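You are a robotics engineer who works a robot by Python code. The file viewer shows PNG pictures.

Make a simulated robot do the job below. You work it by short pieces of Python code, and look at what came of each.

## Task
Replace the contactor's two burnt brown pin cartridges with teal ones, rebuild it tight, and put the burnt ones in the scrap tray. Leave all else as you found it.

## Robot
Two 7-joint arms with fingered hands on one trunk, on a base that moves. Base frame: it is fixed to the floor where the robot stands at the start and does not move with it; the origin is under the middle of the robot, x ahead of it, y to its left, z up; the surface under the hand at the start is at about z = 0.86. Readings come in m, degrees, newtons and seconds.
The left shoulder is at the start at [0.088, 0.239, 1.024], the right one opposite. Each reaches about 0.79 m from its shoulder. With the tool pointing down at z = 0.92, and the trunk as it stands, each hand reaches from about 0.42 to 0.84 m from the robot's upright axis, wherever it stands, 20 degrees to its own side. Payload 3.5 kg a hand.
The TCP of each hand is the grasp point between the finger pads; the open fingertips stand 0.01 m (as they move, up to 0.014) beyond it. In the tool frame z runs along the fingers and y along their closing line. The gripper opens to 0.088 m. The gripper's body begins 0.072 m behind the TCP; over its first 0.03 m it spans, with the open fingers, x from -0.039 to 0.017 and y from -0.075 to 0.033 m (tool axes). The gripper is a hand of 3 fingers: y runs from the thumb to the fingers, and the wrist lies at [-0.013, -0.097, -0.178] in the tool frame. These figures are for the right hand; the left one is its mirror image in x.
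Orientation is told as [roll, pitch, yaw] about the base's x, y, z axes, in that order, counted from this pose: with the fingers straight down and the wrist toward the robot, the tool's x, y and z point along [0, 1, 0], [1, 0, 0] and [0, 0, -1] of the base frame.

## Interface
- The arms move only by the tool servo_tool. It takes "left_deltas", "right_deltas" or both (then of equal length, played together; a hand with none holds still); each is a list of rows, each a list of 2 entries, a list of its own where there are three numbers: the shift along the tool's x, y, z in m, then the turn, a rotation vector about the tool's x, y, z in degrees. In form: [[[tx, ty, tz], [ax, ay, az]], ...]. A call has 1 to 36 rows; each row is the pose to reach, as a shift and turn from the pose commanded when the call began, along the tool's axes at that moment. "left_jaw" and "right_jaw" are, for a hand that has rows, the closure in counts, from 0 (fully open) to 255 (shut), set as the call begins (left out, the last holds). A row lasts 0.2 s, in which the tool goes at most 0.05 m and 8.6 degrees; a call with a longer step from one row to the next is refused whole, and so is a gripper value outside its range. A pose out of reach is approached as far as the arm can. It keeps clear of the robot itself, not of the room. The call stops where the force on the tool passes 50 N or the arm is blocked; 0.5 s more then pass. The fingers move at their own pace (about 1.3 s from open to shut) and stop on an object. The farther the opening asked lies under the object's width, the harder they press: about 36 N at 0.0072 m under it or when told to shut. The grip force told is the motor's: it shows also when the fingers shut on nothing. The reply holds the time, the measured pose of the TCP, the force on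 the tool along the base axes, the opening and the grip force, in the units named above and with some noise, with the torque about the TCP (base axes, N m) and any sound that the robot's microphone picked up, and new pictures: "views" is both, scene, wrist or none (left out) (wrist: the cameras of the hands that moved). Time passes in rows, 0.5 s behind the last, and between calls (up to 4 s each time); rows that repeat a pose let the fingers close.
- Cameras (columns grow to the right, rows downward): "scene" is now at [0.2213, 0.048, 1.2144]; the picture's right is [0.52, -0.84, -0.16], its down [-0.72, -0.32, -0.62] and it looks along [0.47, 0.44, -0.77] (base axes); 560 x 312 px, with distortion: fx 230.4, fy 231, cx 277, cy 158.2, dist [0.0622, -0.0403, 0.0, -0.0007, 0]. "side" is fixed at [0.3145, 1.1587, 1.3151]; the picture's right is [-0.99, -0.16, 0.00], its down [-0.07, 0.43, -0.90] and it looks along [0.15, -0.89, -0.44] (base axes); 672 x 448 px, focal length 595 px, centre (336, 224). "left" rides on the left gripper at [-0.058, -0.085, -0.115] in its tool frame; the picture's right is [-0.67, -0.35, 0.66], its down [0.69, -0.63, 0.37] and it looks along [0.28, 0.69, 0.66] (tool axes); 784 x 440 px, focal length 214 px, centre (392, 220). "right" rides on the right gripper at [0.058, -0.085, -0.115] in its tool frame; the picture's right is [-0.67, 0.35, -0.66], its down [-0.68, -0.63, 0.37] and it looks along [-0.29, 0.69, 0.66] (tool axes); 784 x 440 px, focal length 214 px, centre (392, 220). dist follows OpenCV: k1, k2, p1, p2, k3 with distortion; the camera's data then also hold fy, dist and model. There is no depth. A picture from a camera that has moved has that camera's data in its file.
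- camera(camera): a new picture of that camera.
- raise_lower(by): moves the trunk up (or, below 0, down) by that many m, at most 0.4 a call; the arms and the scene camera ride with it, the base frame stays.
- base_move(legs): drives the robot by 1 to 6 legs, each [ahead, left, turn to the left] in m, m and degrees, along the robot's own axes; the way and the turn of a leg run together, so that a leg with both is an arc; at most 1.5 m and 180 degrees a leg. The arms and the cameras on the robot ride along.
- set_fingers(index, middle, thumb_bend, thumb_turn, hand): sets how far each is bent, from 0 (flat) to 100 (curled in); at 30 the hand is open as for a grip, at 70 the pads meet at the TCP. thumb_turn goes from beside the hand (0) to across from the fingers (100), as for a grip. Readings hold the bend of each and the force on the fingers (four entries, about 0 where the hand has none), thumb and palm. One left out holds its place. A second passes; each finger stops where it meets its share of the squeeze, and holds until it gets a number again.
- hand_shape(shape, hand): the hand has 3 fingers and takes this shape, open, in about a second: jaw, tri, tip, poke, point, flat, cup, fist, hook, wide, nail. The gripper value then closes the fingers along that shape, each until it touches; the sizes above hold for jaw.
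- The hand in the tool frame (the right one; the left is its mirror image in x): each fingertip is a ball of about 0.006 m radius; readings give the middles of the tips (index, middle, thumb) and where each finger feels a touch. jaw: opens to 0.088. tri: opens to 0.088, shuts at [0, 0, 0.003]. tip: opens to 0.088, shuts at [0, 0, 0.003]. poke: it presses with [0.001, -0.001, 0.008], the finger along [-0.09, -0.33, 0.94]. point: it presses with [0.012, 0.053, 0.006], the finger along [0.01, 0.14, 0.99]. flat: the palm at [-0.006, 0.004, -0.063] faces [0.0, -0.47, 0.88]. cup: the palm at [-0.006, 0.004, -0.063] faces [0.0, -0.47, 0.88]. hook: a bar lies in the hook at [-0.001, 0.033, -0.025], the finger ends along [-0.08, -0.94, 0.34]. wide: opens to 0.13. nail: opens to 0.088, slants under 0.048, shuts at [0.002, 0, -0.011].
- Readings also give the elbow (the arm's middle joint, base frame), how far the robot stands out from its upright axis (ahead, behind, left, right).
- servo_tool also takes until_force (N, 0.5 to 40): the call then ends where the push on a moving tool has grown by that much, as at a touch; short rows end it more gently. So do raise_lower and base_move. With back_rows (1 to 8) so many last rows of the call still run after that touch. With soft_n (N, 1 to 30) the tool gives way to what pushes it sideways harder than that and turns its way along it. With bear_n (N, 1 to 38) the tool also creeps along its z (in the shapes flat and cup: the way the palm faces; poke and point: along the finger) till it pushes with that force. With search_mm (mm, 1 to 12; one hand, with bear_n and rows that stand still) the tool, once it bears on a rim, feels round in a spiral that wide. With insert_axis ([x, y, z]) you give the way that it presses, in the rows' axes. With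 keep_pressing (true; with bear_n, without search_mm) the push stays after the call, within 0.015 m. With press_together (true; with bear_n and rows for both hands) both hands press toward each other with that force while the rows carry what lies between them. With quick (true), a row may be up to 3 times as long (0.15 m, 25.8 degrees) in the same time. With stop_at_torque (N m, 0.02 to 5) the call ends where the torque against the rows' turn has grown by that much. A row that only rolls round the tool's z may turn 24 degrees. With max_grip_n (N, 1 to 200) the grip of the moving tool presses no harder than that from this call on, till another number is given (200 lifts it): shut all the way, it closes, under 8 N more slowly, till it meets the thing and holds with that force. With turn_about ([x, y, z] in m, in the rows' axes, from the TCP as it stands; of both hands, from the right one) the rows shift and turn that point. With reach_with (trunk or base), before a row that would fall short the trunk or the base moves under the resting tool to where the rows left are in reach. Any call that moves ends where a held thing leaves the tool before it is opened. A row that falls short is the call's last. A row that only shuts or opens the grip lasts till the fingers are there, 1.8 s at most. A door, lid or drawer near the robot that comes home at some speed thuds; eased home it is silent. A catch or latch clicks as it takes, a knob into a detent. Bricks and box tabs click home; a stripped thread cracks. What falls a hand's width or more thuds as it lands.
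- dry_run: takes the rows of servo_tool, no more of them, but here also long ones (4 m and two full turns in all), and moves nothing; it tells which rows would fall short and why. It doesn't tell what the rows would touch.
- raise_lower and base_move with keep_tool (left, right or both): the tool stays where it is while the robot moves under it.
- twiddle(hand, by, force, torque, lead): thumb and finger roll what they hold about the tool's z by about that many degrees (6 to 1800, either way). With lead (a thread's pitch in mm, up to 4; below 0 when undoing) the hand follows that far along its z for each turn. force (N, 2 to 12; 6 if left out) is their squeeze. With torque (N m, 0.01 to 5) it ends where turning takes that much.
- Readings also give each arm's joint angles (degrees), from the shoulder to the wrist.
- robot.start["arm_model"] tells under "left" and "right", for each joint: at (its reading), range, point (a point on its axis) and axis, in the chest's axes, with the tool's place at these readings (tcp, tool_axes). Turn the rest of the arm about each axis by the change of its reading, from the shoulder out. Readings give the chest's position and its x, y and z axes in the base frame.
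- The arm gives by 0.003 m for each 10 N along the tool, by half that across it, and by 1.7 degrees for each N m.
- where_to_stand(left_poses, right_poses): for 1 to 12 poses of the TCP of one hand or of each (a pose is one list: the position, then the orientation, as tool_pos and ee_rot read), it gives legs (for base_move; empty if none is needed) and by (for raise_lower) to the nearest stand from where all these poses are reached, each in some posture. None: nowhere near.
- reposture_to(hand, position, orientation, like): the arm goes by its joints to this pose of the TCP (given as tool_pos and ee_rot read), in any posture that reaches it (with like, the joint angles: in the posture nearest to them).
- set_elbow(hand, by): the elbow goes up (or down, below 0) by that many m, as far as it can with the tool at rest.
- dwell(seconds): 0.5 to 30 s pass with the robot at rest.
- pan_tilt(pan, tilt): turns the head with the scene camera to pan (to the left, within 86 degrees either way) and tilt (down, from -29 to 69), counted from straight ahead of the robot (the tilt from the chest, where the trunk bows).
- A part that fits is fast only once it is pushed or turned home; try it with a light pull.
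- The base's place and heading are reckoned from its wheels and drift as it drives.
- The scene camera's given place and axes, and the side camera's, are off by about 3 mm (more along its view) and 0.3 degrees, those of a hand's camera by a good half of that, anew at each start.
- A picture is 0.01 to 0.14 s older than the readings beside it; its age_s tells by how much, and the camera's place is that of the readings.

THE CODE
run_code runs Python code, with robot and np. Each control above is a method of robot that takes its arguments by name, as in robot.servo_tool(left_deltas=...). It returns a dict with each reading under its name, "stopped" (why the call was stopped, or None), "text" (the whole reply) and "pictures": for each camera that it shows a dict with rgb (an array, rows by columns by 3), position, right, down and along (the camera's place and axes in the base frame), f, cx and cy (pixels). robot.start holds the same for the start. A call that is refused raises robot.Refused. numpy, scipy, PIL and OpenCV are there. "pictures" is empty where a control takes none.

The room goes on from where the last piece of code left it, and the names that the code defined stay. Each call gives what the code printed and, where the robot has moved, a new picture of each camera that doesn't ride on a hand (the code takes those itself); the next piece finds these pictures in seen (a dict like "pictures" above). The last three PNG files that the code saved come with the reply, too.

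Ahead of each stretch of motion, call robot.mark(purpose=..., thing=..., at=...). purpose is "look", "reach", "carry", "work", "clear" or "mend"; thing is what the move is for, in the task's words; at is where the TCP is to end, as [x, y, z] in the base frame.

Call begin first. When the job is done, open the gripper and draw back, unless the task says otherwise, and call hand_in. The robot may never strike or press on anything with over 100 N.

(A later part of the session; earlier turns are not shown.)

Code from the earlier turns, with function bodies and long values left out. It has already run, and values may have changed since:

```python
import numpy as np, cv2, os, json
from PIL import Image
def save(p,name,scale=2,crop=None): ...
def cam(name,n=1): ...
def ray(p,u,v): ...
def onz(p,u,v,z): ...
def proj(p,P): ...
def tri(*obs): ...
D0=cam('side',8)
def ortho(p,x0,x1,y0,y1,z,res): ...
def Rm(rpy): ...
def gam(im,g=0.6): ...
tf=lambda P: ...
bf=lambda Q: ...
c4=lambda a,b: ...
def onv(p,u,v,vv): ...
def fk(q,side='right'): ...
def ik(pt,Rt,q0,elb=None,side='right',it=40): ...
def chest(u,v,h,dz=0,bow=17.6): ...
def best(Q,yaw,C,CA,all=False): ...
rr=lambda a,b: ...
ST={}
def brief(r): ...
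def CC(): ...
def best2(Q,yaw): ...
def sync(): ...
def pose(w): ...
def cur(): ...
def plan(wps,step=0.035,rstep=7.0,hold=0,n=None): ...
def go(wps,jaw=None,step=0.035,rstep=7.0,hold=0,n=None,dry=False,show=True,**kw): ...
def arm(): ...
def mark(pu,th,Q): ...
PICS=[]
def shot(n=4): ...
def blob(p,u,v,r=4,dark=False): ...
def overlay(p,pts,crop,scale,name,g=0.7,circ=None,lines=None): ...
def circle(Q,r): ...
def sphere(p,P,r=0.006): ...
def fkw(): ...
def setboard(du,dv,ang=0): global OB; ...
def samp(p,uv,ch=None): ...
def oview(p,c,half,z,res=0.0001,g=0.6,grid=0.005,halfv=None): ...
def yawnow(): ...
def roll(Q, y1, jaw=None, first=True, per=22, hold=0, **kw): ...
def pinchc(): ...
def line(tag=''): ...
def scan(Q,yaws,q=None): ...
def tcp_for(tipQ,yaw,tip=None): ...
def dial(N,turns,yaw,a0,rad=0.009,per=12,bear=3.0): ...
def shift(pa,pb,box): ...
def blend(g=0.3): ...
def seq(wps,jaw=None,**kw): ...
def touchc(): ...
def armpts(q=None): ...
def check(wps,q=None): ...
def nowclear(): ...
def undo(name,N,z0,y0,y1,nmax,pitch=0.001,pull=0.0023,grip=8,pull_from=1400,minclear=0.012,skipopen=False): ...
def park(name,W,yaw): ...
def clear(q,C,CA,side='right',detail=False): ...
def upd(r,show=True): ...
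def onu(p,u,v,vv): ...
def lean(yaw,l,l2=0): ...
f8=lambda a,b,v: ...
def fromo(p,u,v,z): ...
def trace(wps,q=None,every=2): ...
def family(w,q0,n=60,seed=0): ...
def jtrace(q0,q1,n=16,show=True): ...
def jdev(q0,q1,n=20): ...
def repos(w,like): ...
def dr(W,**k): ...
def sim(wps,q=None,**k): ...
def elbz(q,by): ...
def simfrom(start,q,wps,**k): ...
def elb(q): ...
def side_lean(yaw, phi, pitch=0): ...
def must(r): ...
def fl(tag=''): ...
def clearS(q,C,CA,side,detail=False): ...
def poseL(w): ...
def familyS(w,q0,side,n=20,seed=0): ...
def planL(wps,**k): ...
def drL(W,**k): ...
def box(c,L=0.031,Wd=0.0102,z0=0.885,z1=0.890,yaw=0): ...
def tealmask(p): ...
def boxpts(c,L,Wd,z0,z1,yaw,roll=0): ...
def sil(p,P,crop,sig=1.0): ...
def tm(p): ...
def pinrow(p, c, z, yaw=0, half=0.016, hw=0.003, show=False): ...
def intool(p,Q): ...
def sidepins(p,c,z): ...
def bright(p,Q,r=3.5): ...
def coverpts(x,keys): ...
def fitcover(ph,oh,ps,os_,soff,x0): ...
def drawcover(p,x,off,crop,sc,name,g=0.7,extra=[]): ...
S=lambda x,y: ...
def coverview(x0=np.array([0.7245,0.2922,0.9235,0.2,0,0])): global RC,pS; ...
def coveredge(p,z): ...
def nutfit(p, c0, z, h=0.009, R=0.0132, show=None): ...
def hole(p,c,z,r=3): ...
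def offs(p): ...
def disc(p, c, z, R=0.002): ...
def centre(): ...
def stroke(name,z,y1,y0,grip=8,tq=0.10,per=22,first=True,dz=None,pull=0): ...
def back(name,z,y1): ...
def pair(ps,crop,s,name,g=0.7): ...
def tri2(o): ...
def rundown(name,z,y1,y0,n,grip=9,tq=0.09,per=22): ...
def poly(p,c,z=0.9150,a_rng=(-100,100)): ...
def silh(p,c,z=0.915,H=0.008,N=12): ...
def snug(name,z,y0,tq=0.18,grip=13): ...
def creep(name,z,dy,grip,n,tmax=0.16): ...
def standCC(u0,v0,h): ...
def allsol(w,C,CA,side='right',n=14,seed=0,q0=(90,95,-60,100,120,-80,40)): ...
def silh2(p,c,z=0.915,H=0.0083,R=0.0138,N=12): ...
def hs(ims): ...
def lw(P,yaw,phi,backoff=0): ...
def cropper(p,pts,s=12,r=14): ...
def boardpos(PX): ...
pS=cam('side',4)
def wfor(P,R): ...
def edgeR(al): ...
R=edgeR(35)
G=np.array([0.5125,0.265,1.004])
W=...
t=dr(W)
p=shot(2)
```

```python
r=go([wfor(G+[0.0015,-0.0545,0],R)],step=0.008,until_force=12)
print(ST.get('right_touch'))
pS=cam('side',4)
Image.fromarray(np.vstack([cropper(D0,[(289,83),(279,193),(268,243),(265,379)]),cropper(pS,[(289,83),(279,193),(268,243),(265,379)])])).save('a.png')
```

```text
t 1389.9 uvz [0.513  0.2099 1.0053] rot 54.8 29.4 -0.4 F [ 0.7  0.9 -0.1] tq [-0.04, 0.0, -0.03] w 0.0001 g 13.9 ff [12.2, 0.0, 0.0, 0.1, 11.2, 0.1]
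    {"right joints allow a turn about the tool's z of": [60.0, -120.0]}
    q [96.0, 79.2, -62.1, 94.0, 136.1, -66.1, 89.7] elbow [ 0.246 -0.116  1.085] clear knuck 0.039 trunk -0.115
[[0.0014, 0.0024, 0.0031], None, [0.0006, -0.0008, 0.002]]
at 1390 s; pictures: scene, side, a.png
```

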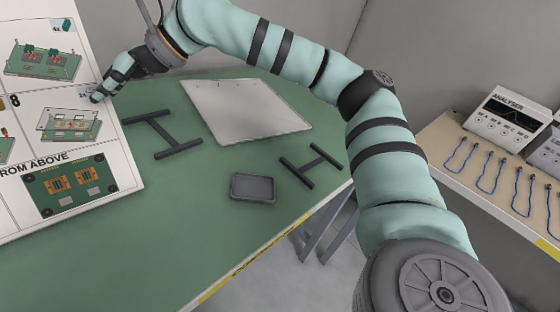

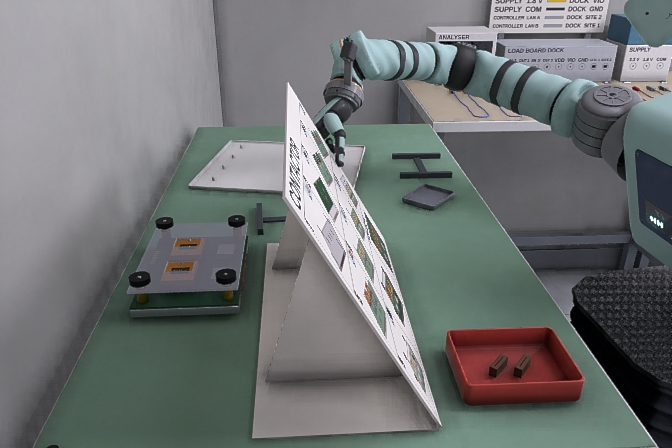

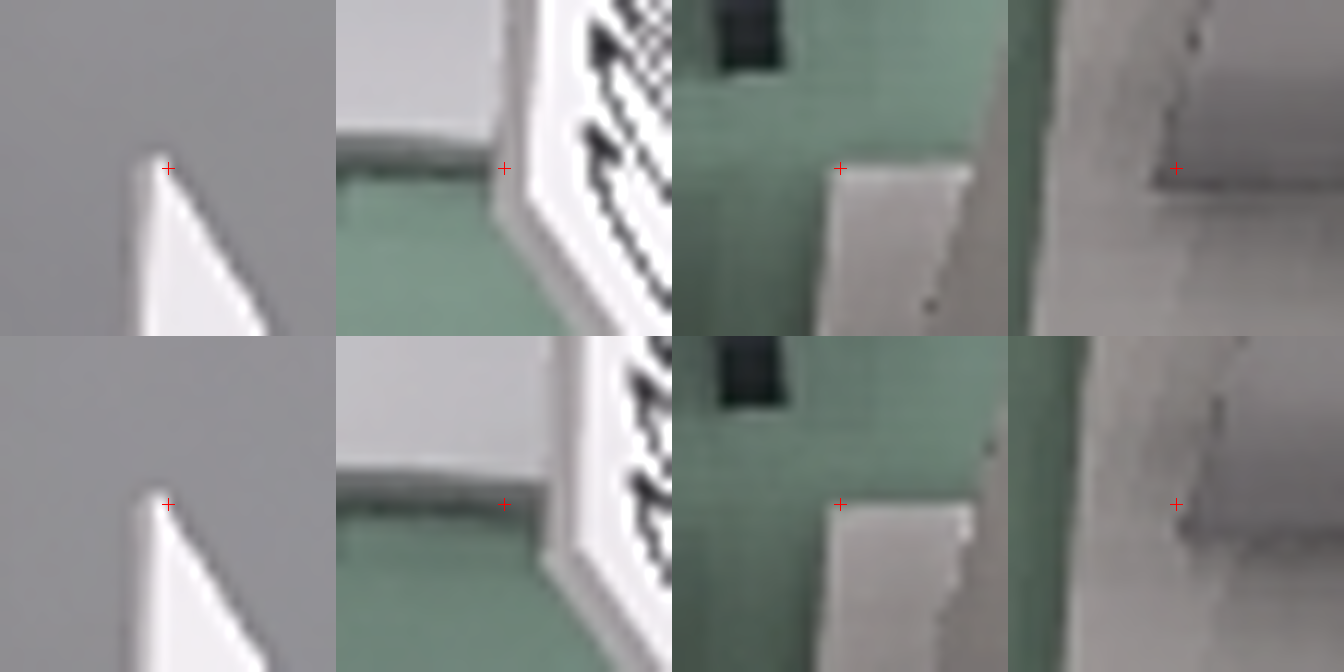

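```python
setboard(0,0,0)
G2=G+[0.0015,-0.0545,0]
W=[wfor(G2-0.045*R[:,2],R),lw([0.50,0.09,1.06],4,32),[0.47,0.0,1.08,0]]
Q,wc,we,n=sim(W);print(Q[::3].round(),wc,we,n);t=dr(W);print(t);assert 'every row' in t[1]
mark('clear','instruction board',[0.47,0.0,1.08])
must(seq([None],jaw=130));line()
must(go(W,jaw=0))
pS=cam('side',8);ps=cam('scene',6);p=cam('right',3)
Image.fromarray(np.hstack([D0['rgb'],pS['rgb']])).save('a.png')
pair([D0,pS],[180,130,470,240],2.4,'b.png',g=0.9)
save(gam(p['rgb'],0.8),'c.png',1.6)
```

```text
[[  96.   79.  -62.   90.  140.  -69.   87.]
 [  97.   81.  -60.   84.  144.  -76.   81.]
 [  95.   89.  -56.   93.  135.  -70.   69.]
 [  96.   97.  -54.  100.  127.  -73.   63.]
 [ 101.   99.  -54.  101.  124.  -87.   65.]
 [ 105.   98.  -55.  102.  122. -102.   68.]] 0.01768171119866766 5.412882906658579e-08 16
(16, 'every row is in reach')
 t 1391.5 [0.5128 0.2098 1.0056] [55.1, 29.4] -0.2 F [-0.1  0.3 -0.4] tz -0.03 w 0.0424 g 0.1 pc [0.5125 0.2118 1.0046]
t 1395.6 uvz [0.4682 0.0021 1.0811] rot -0.1 -0.2 0.2 F [-0.4  0.7  0.4] tq [-0.01, -0.03, 0.01] w 0.0808 g 0.0 ff [0.0, 0.1, 0.0, 0.0, 0.1, 0.1]
    {"right joints allow a turn about the tool's z of": [100.0, -70.0]}
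    q [103.5, 98.7, -52.9, 102.9, 122.3, -102.9, 69.4] elbow [ 0.16  -0.162  1.131] clear upper 0.107 trunk -0.115
at 1397 s; pictures: scene, side, a.png, b.png, c.png
```

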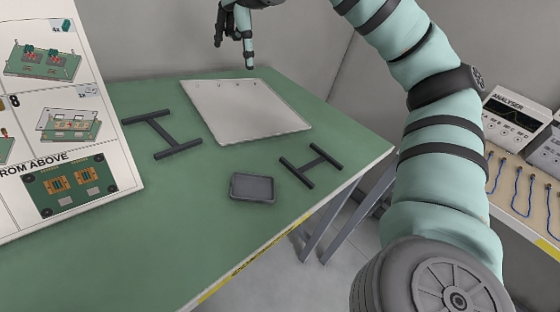

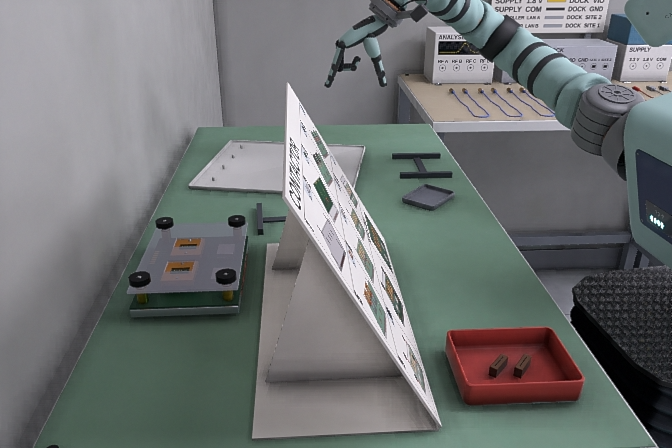

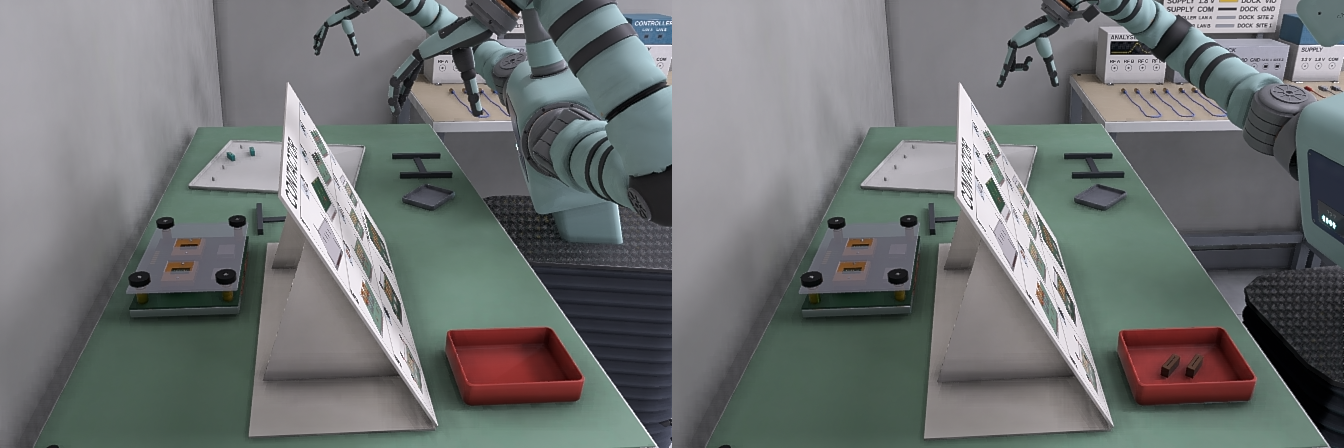

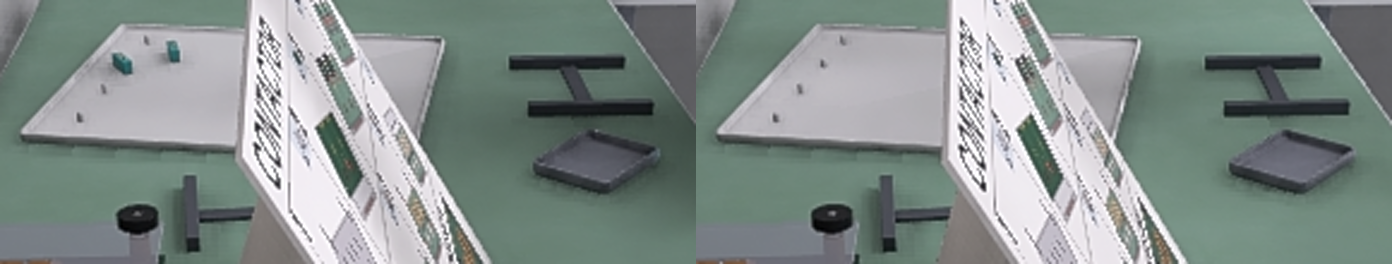

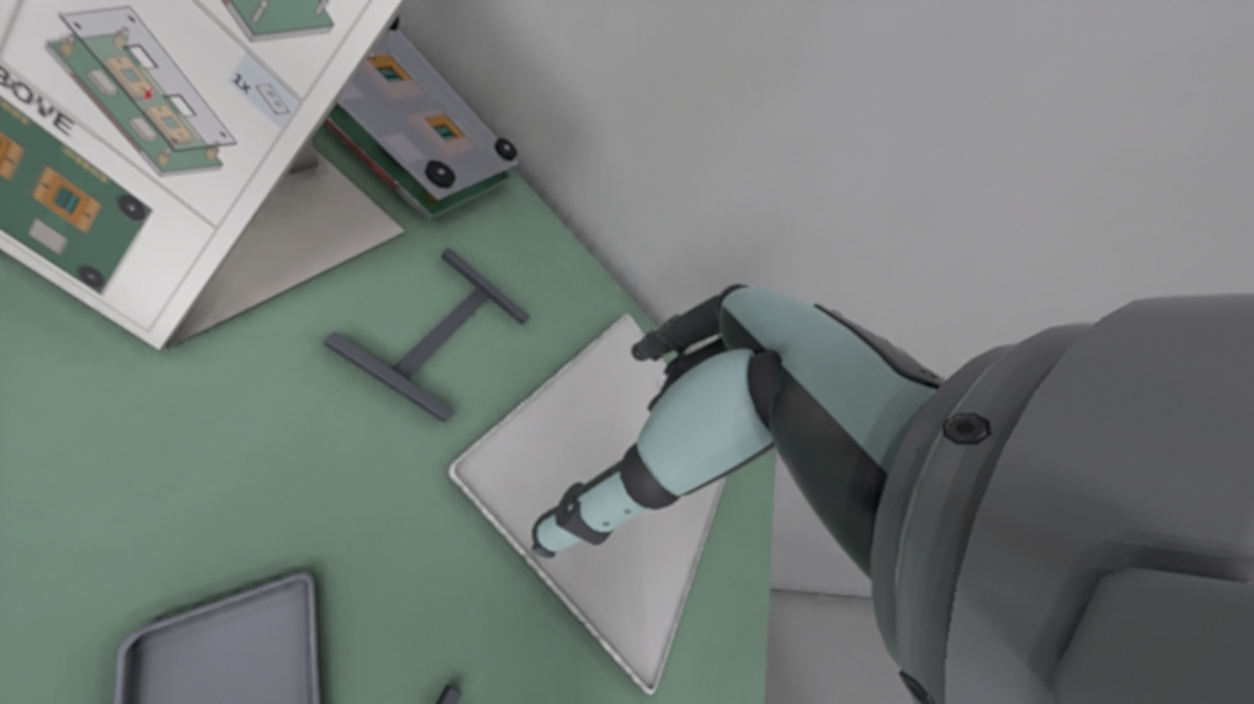

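```python
pair([D0,pS],[120,205,260,325],5,'a.png')
for i in range(len(PICS)-16,len(PICS)):
    pos=tf(PICS[i]['position'])
    if abs(pos[2]-1.081)<0.004 and abs(pos[0]-0.663)<0.02: k=i
Image.fromarray(oview(PICS[k],[0.737,0.293],0.03,0.888,res=0.00012,g=0.6,grid=0,halfv=0.065)).save('b.png')
boardpos({'topR':(288.2,82.0),'topL':(285.2,196.4),'footR':(267.2,242.9),'gussetL':(265.3,382.0)})
```

```text
topR [0.5804 0.1928 1.125 ] [0.5804 0.1942 1.125 ] off [-0.      0.0013]
topL [0.581 0.613 1.125] [0.5774 0.615  1.125 ] off [-0.0036  0.0021]
footR [0.6239 0.1933 0.864 ] [0.6238 0.1947 0.864 ] off [-0.0001  0.0014]
gussetL [0.6134 0.5304 0.864 ] [0.6109 0.5329 0.864 ] off [-0.0025  0.0025]
at 1397 s; pictures: a.png, b.png
```

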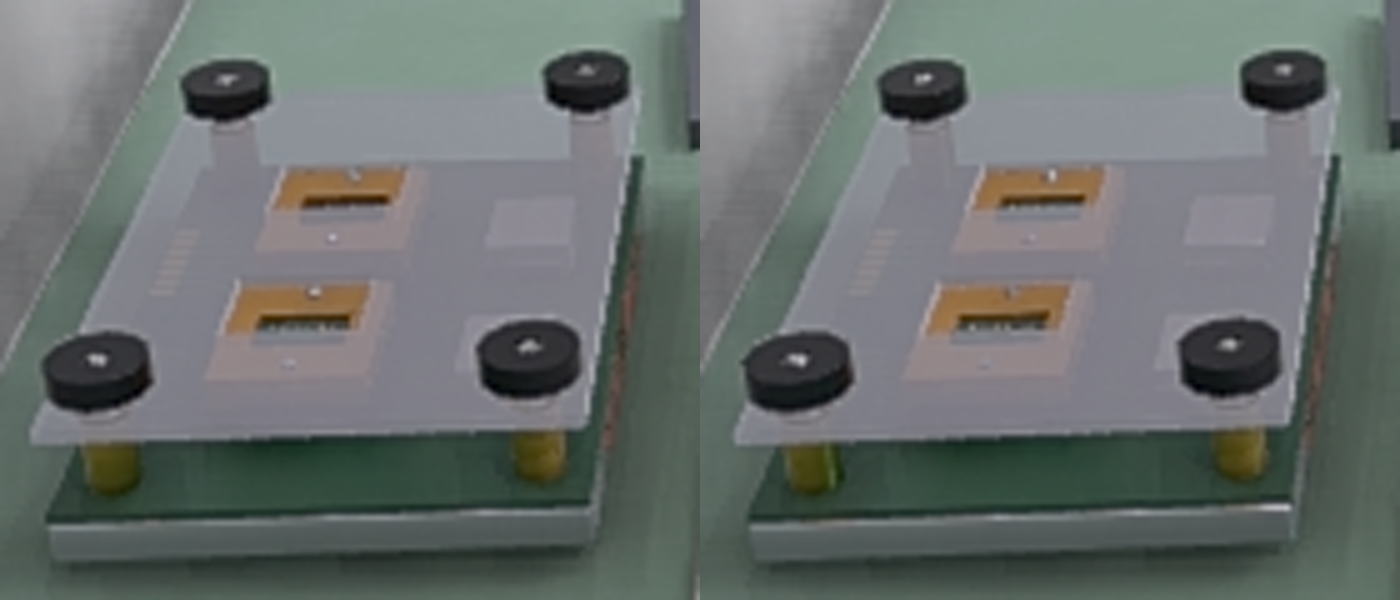

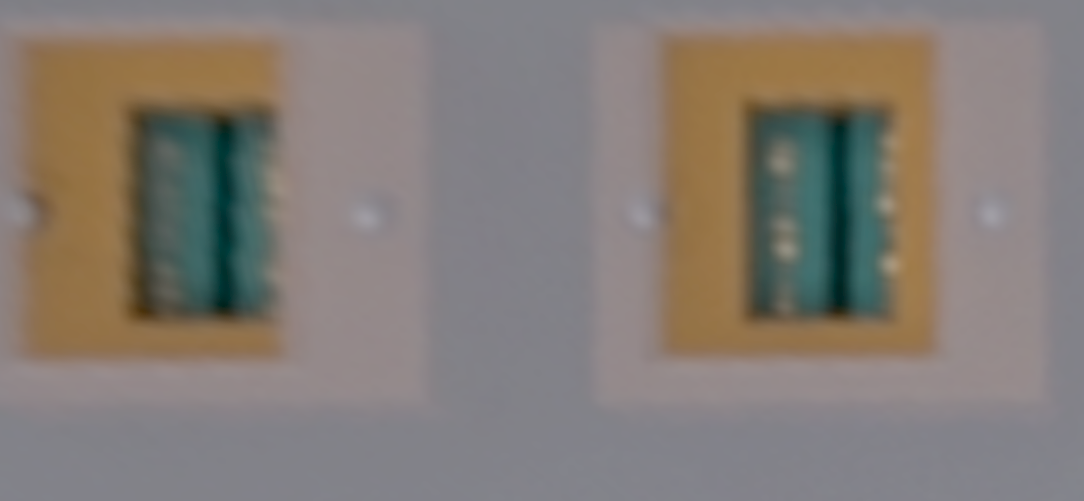

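Request:
hand_in()

```text
Handed in.
```

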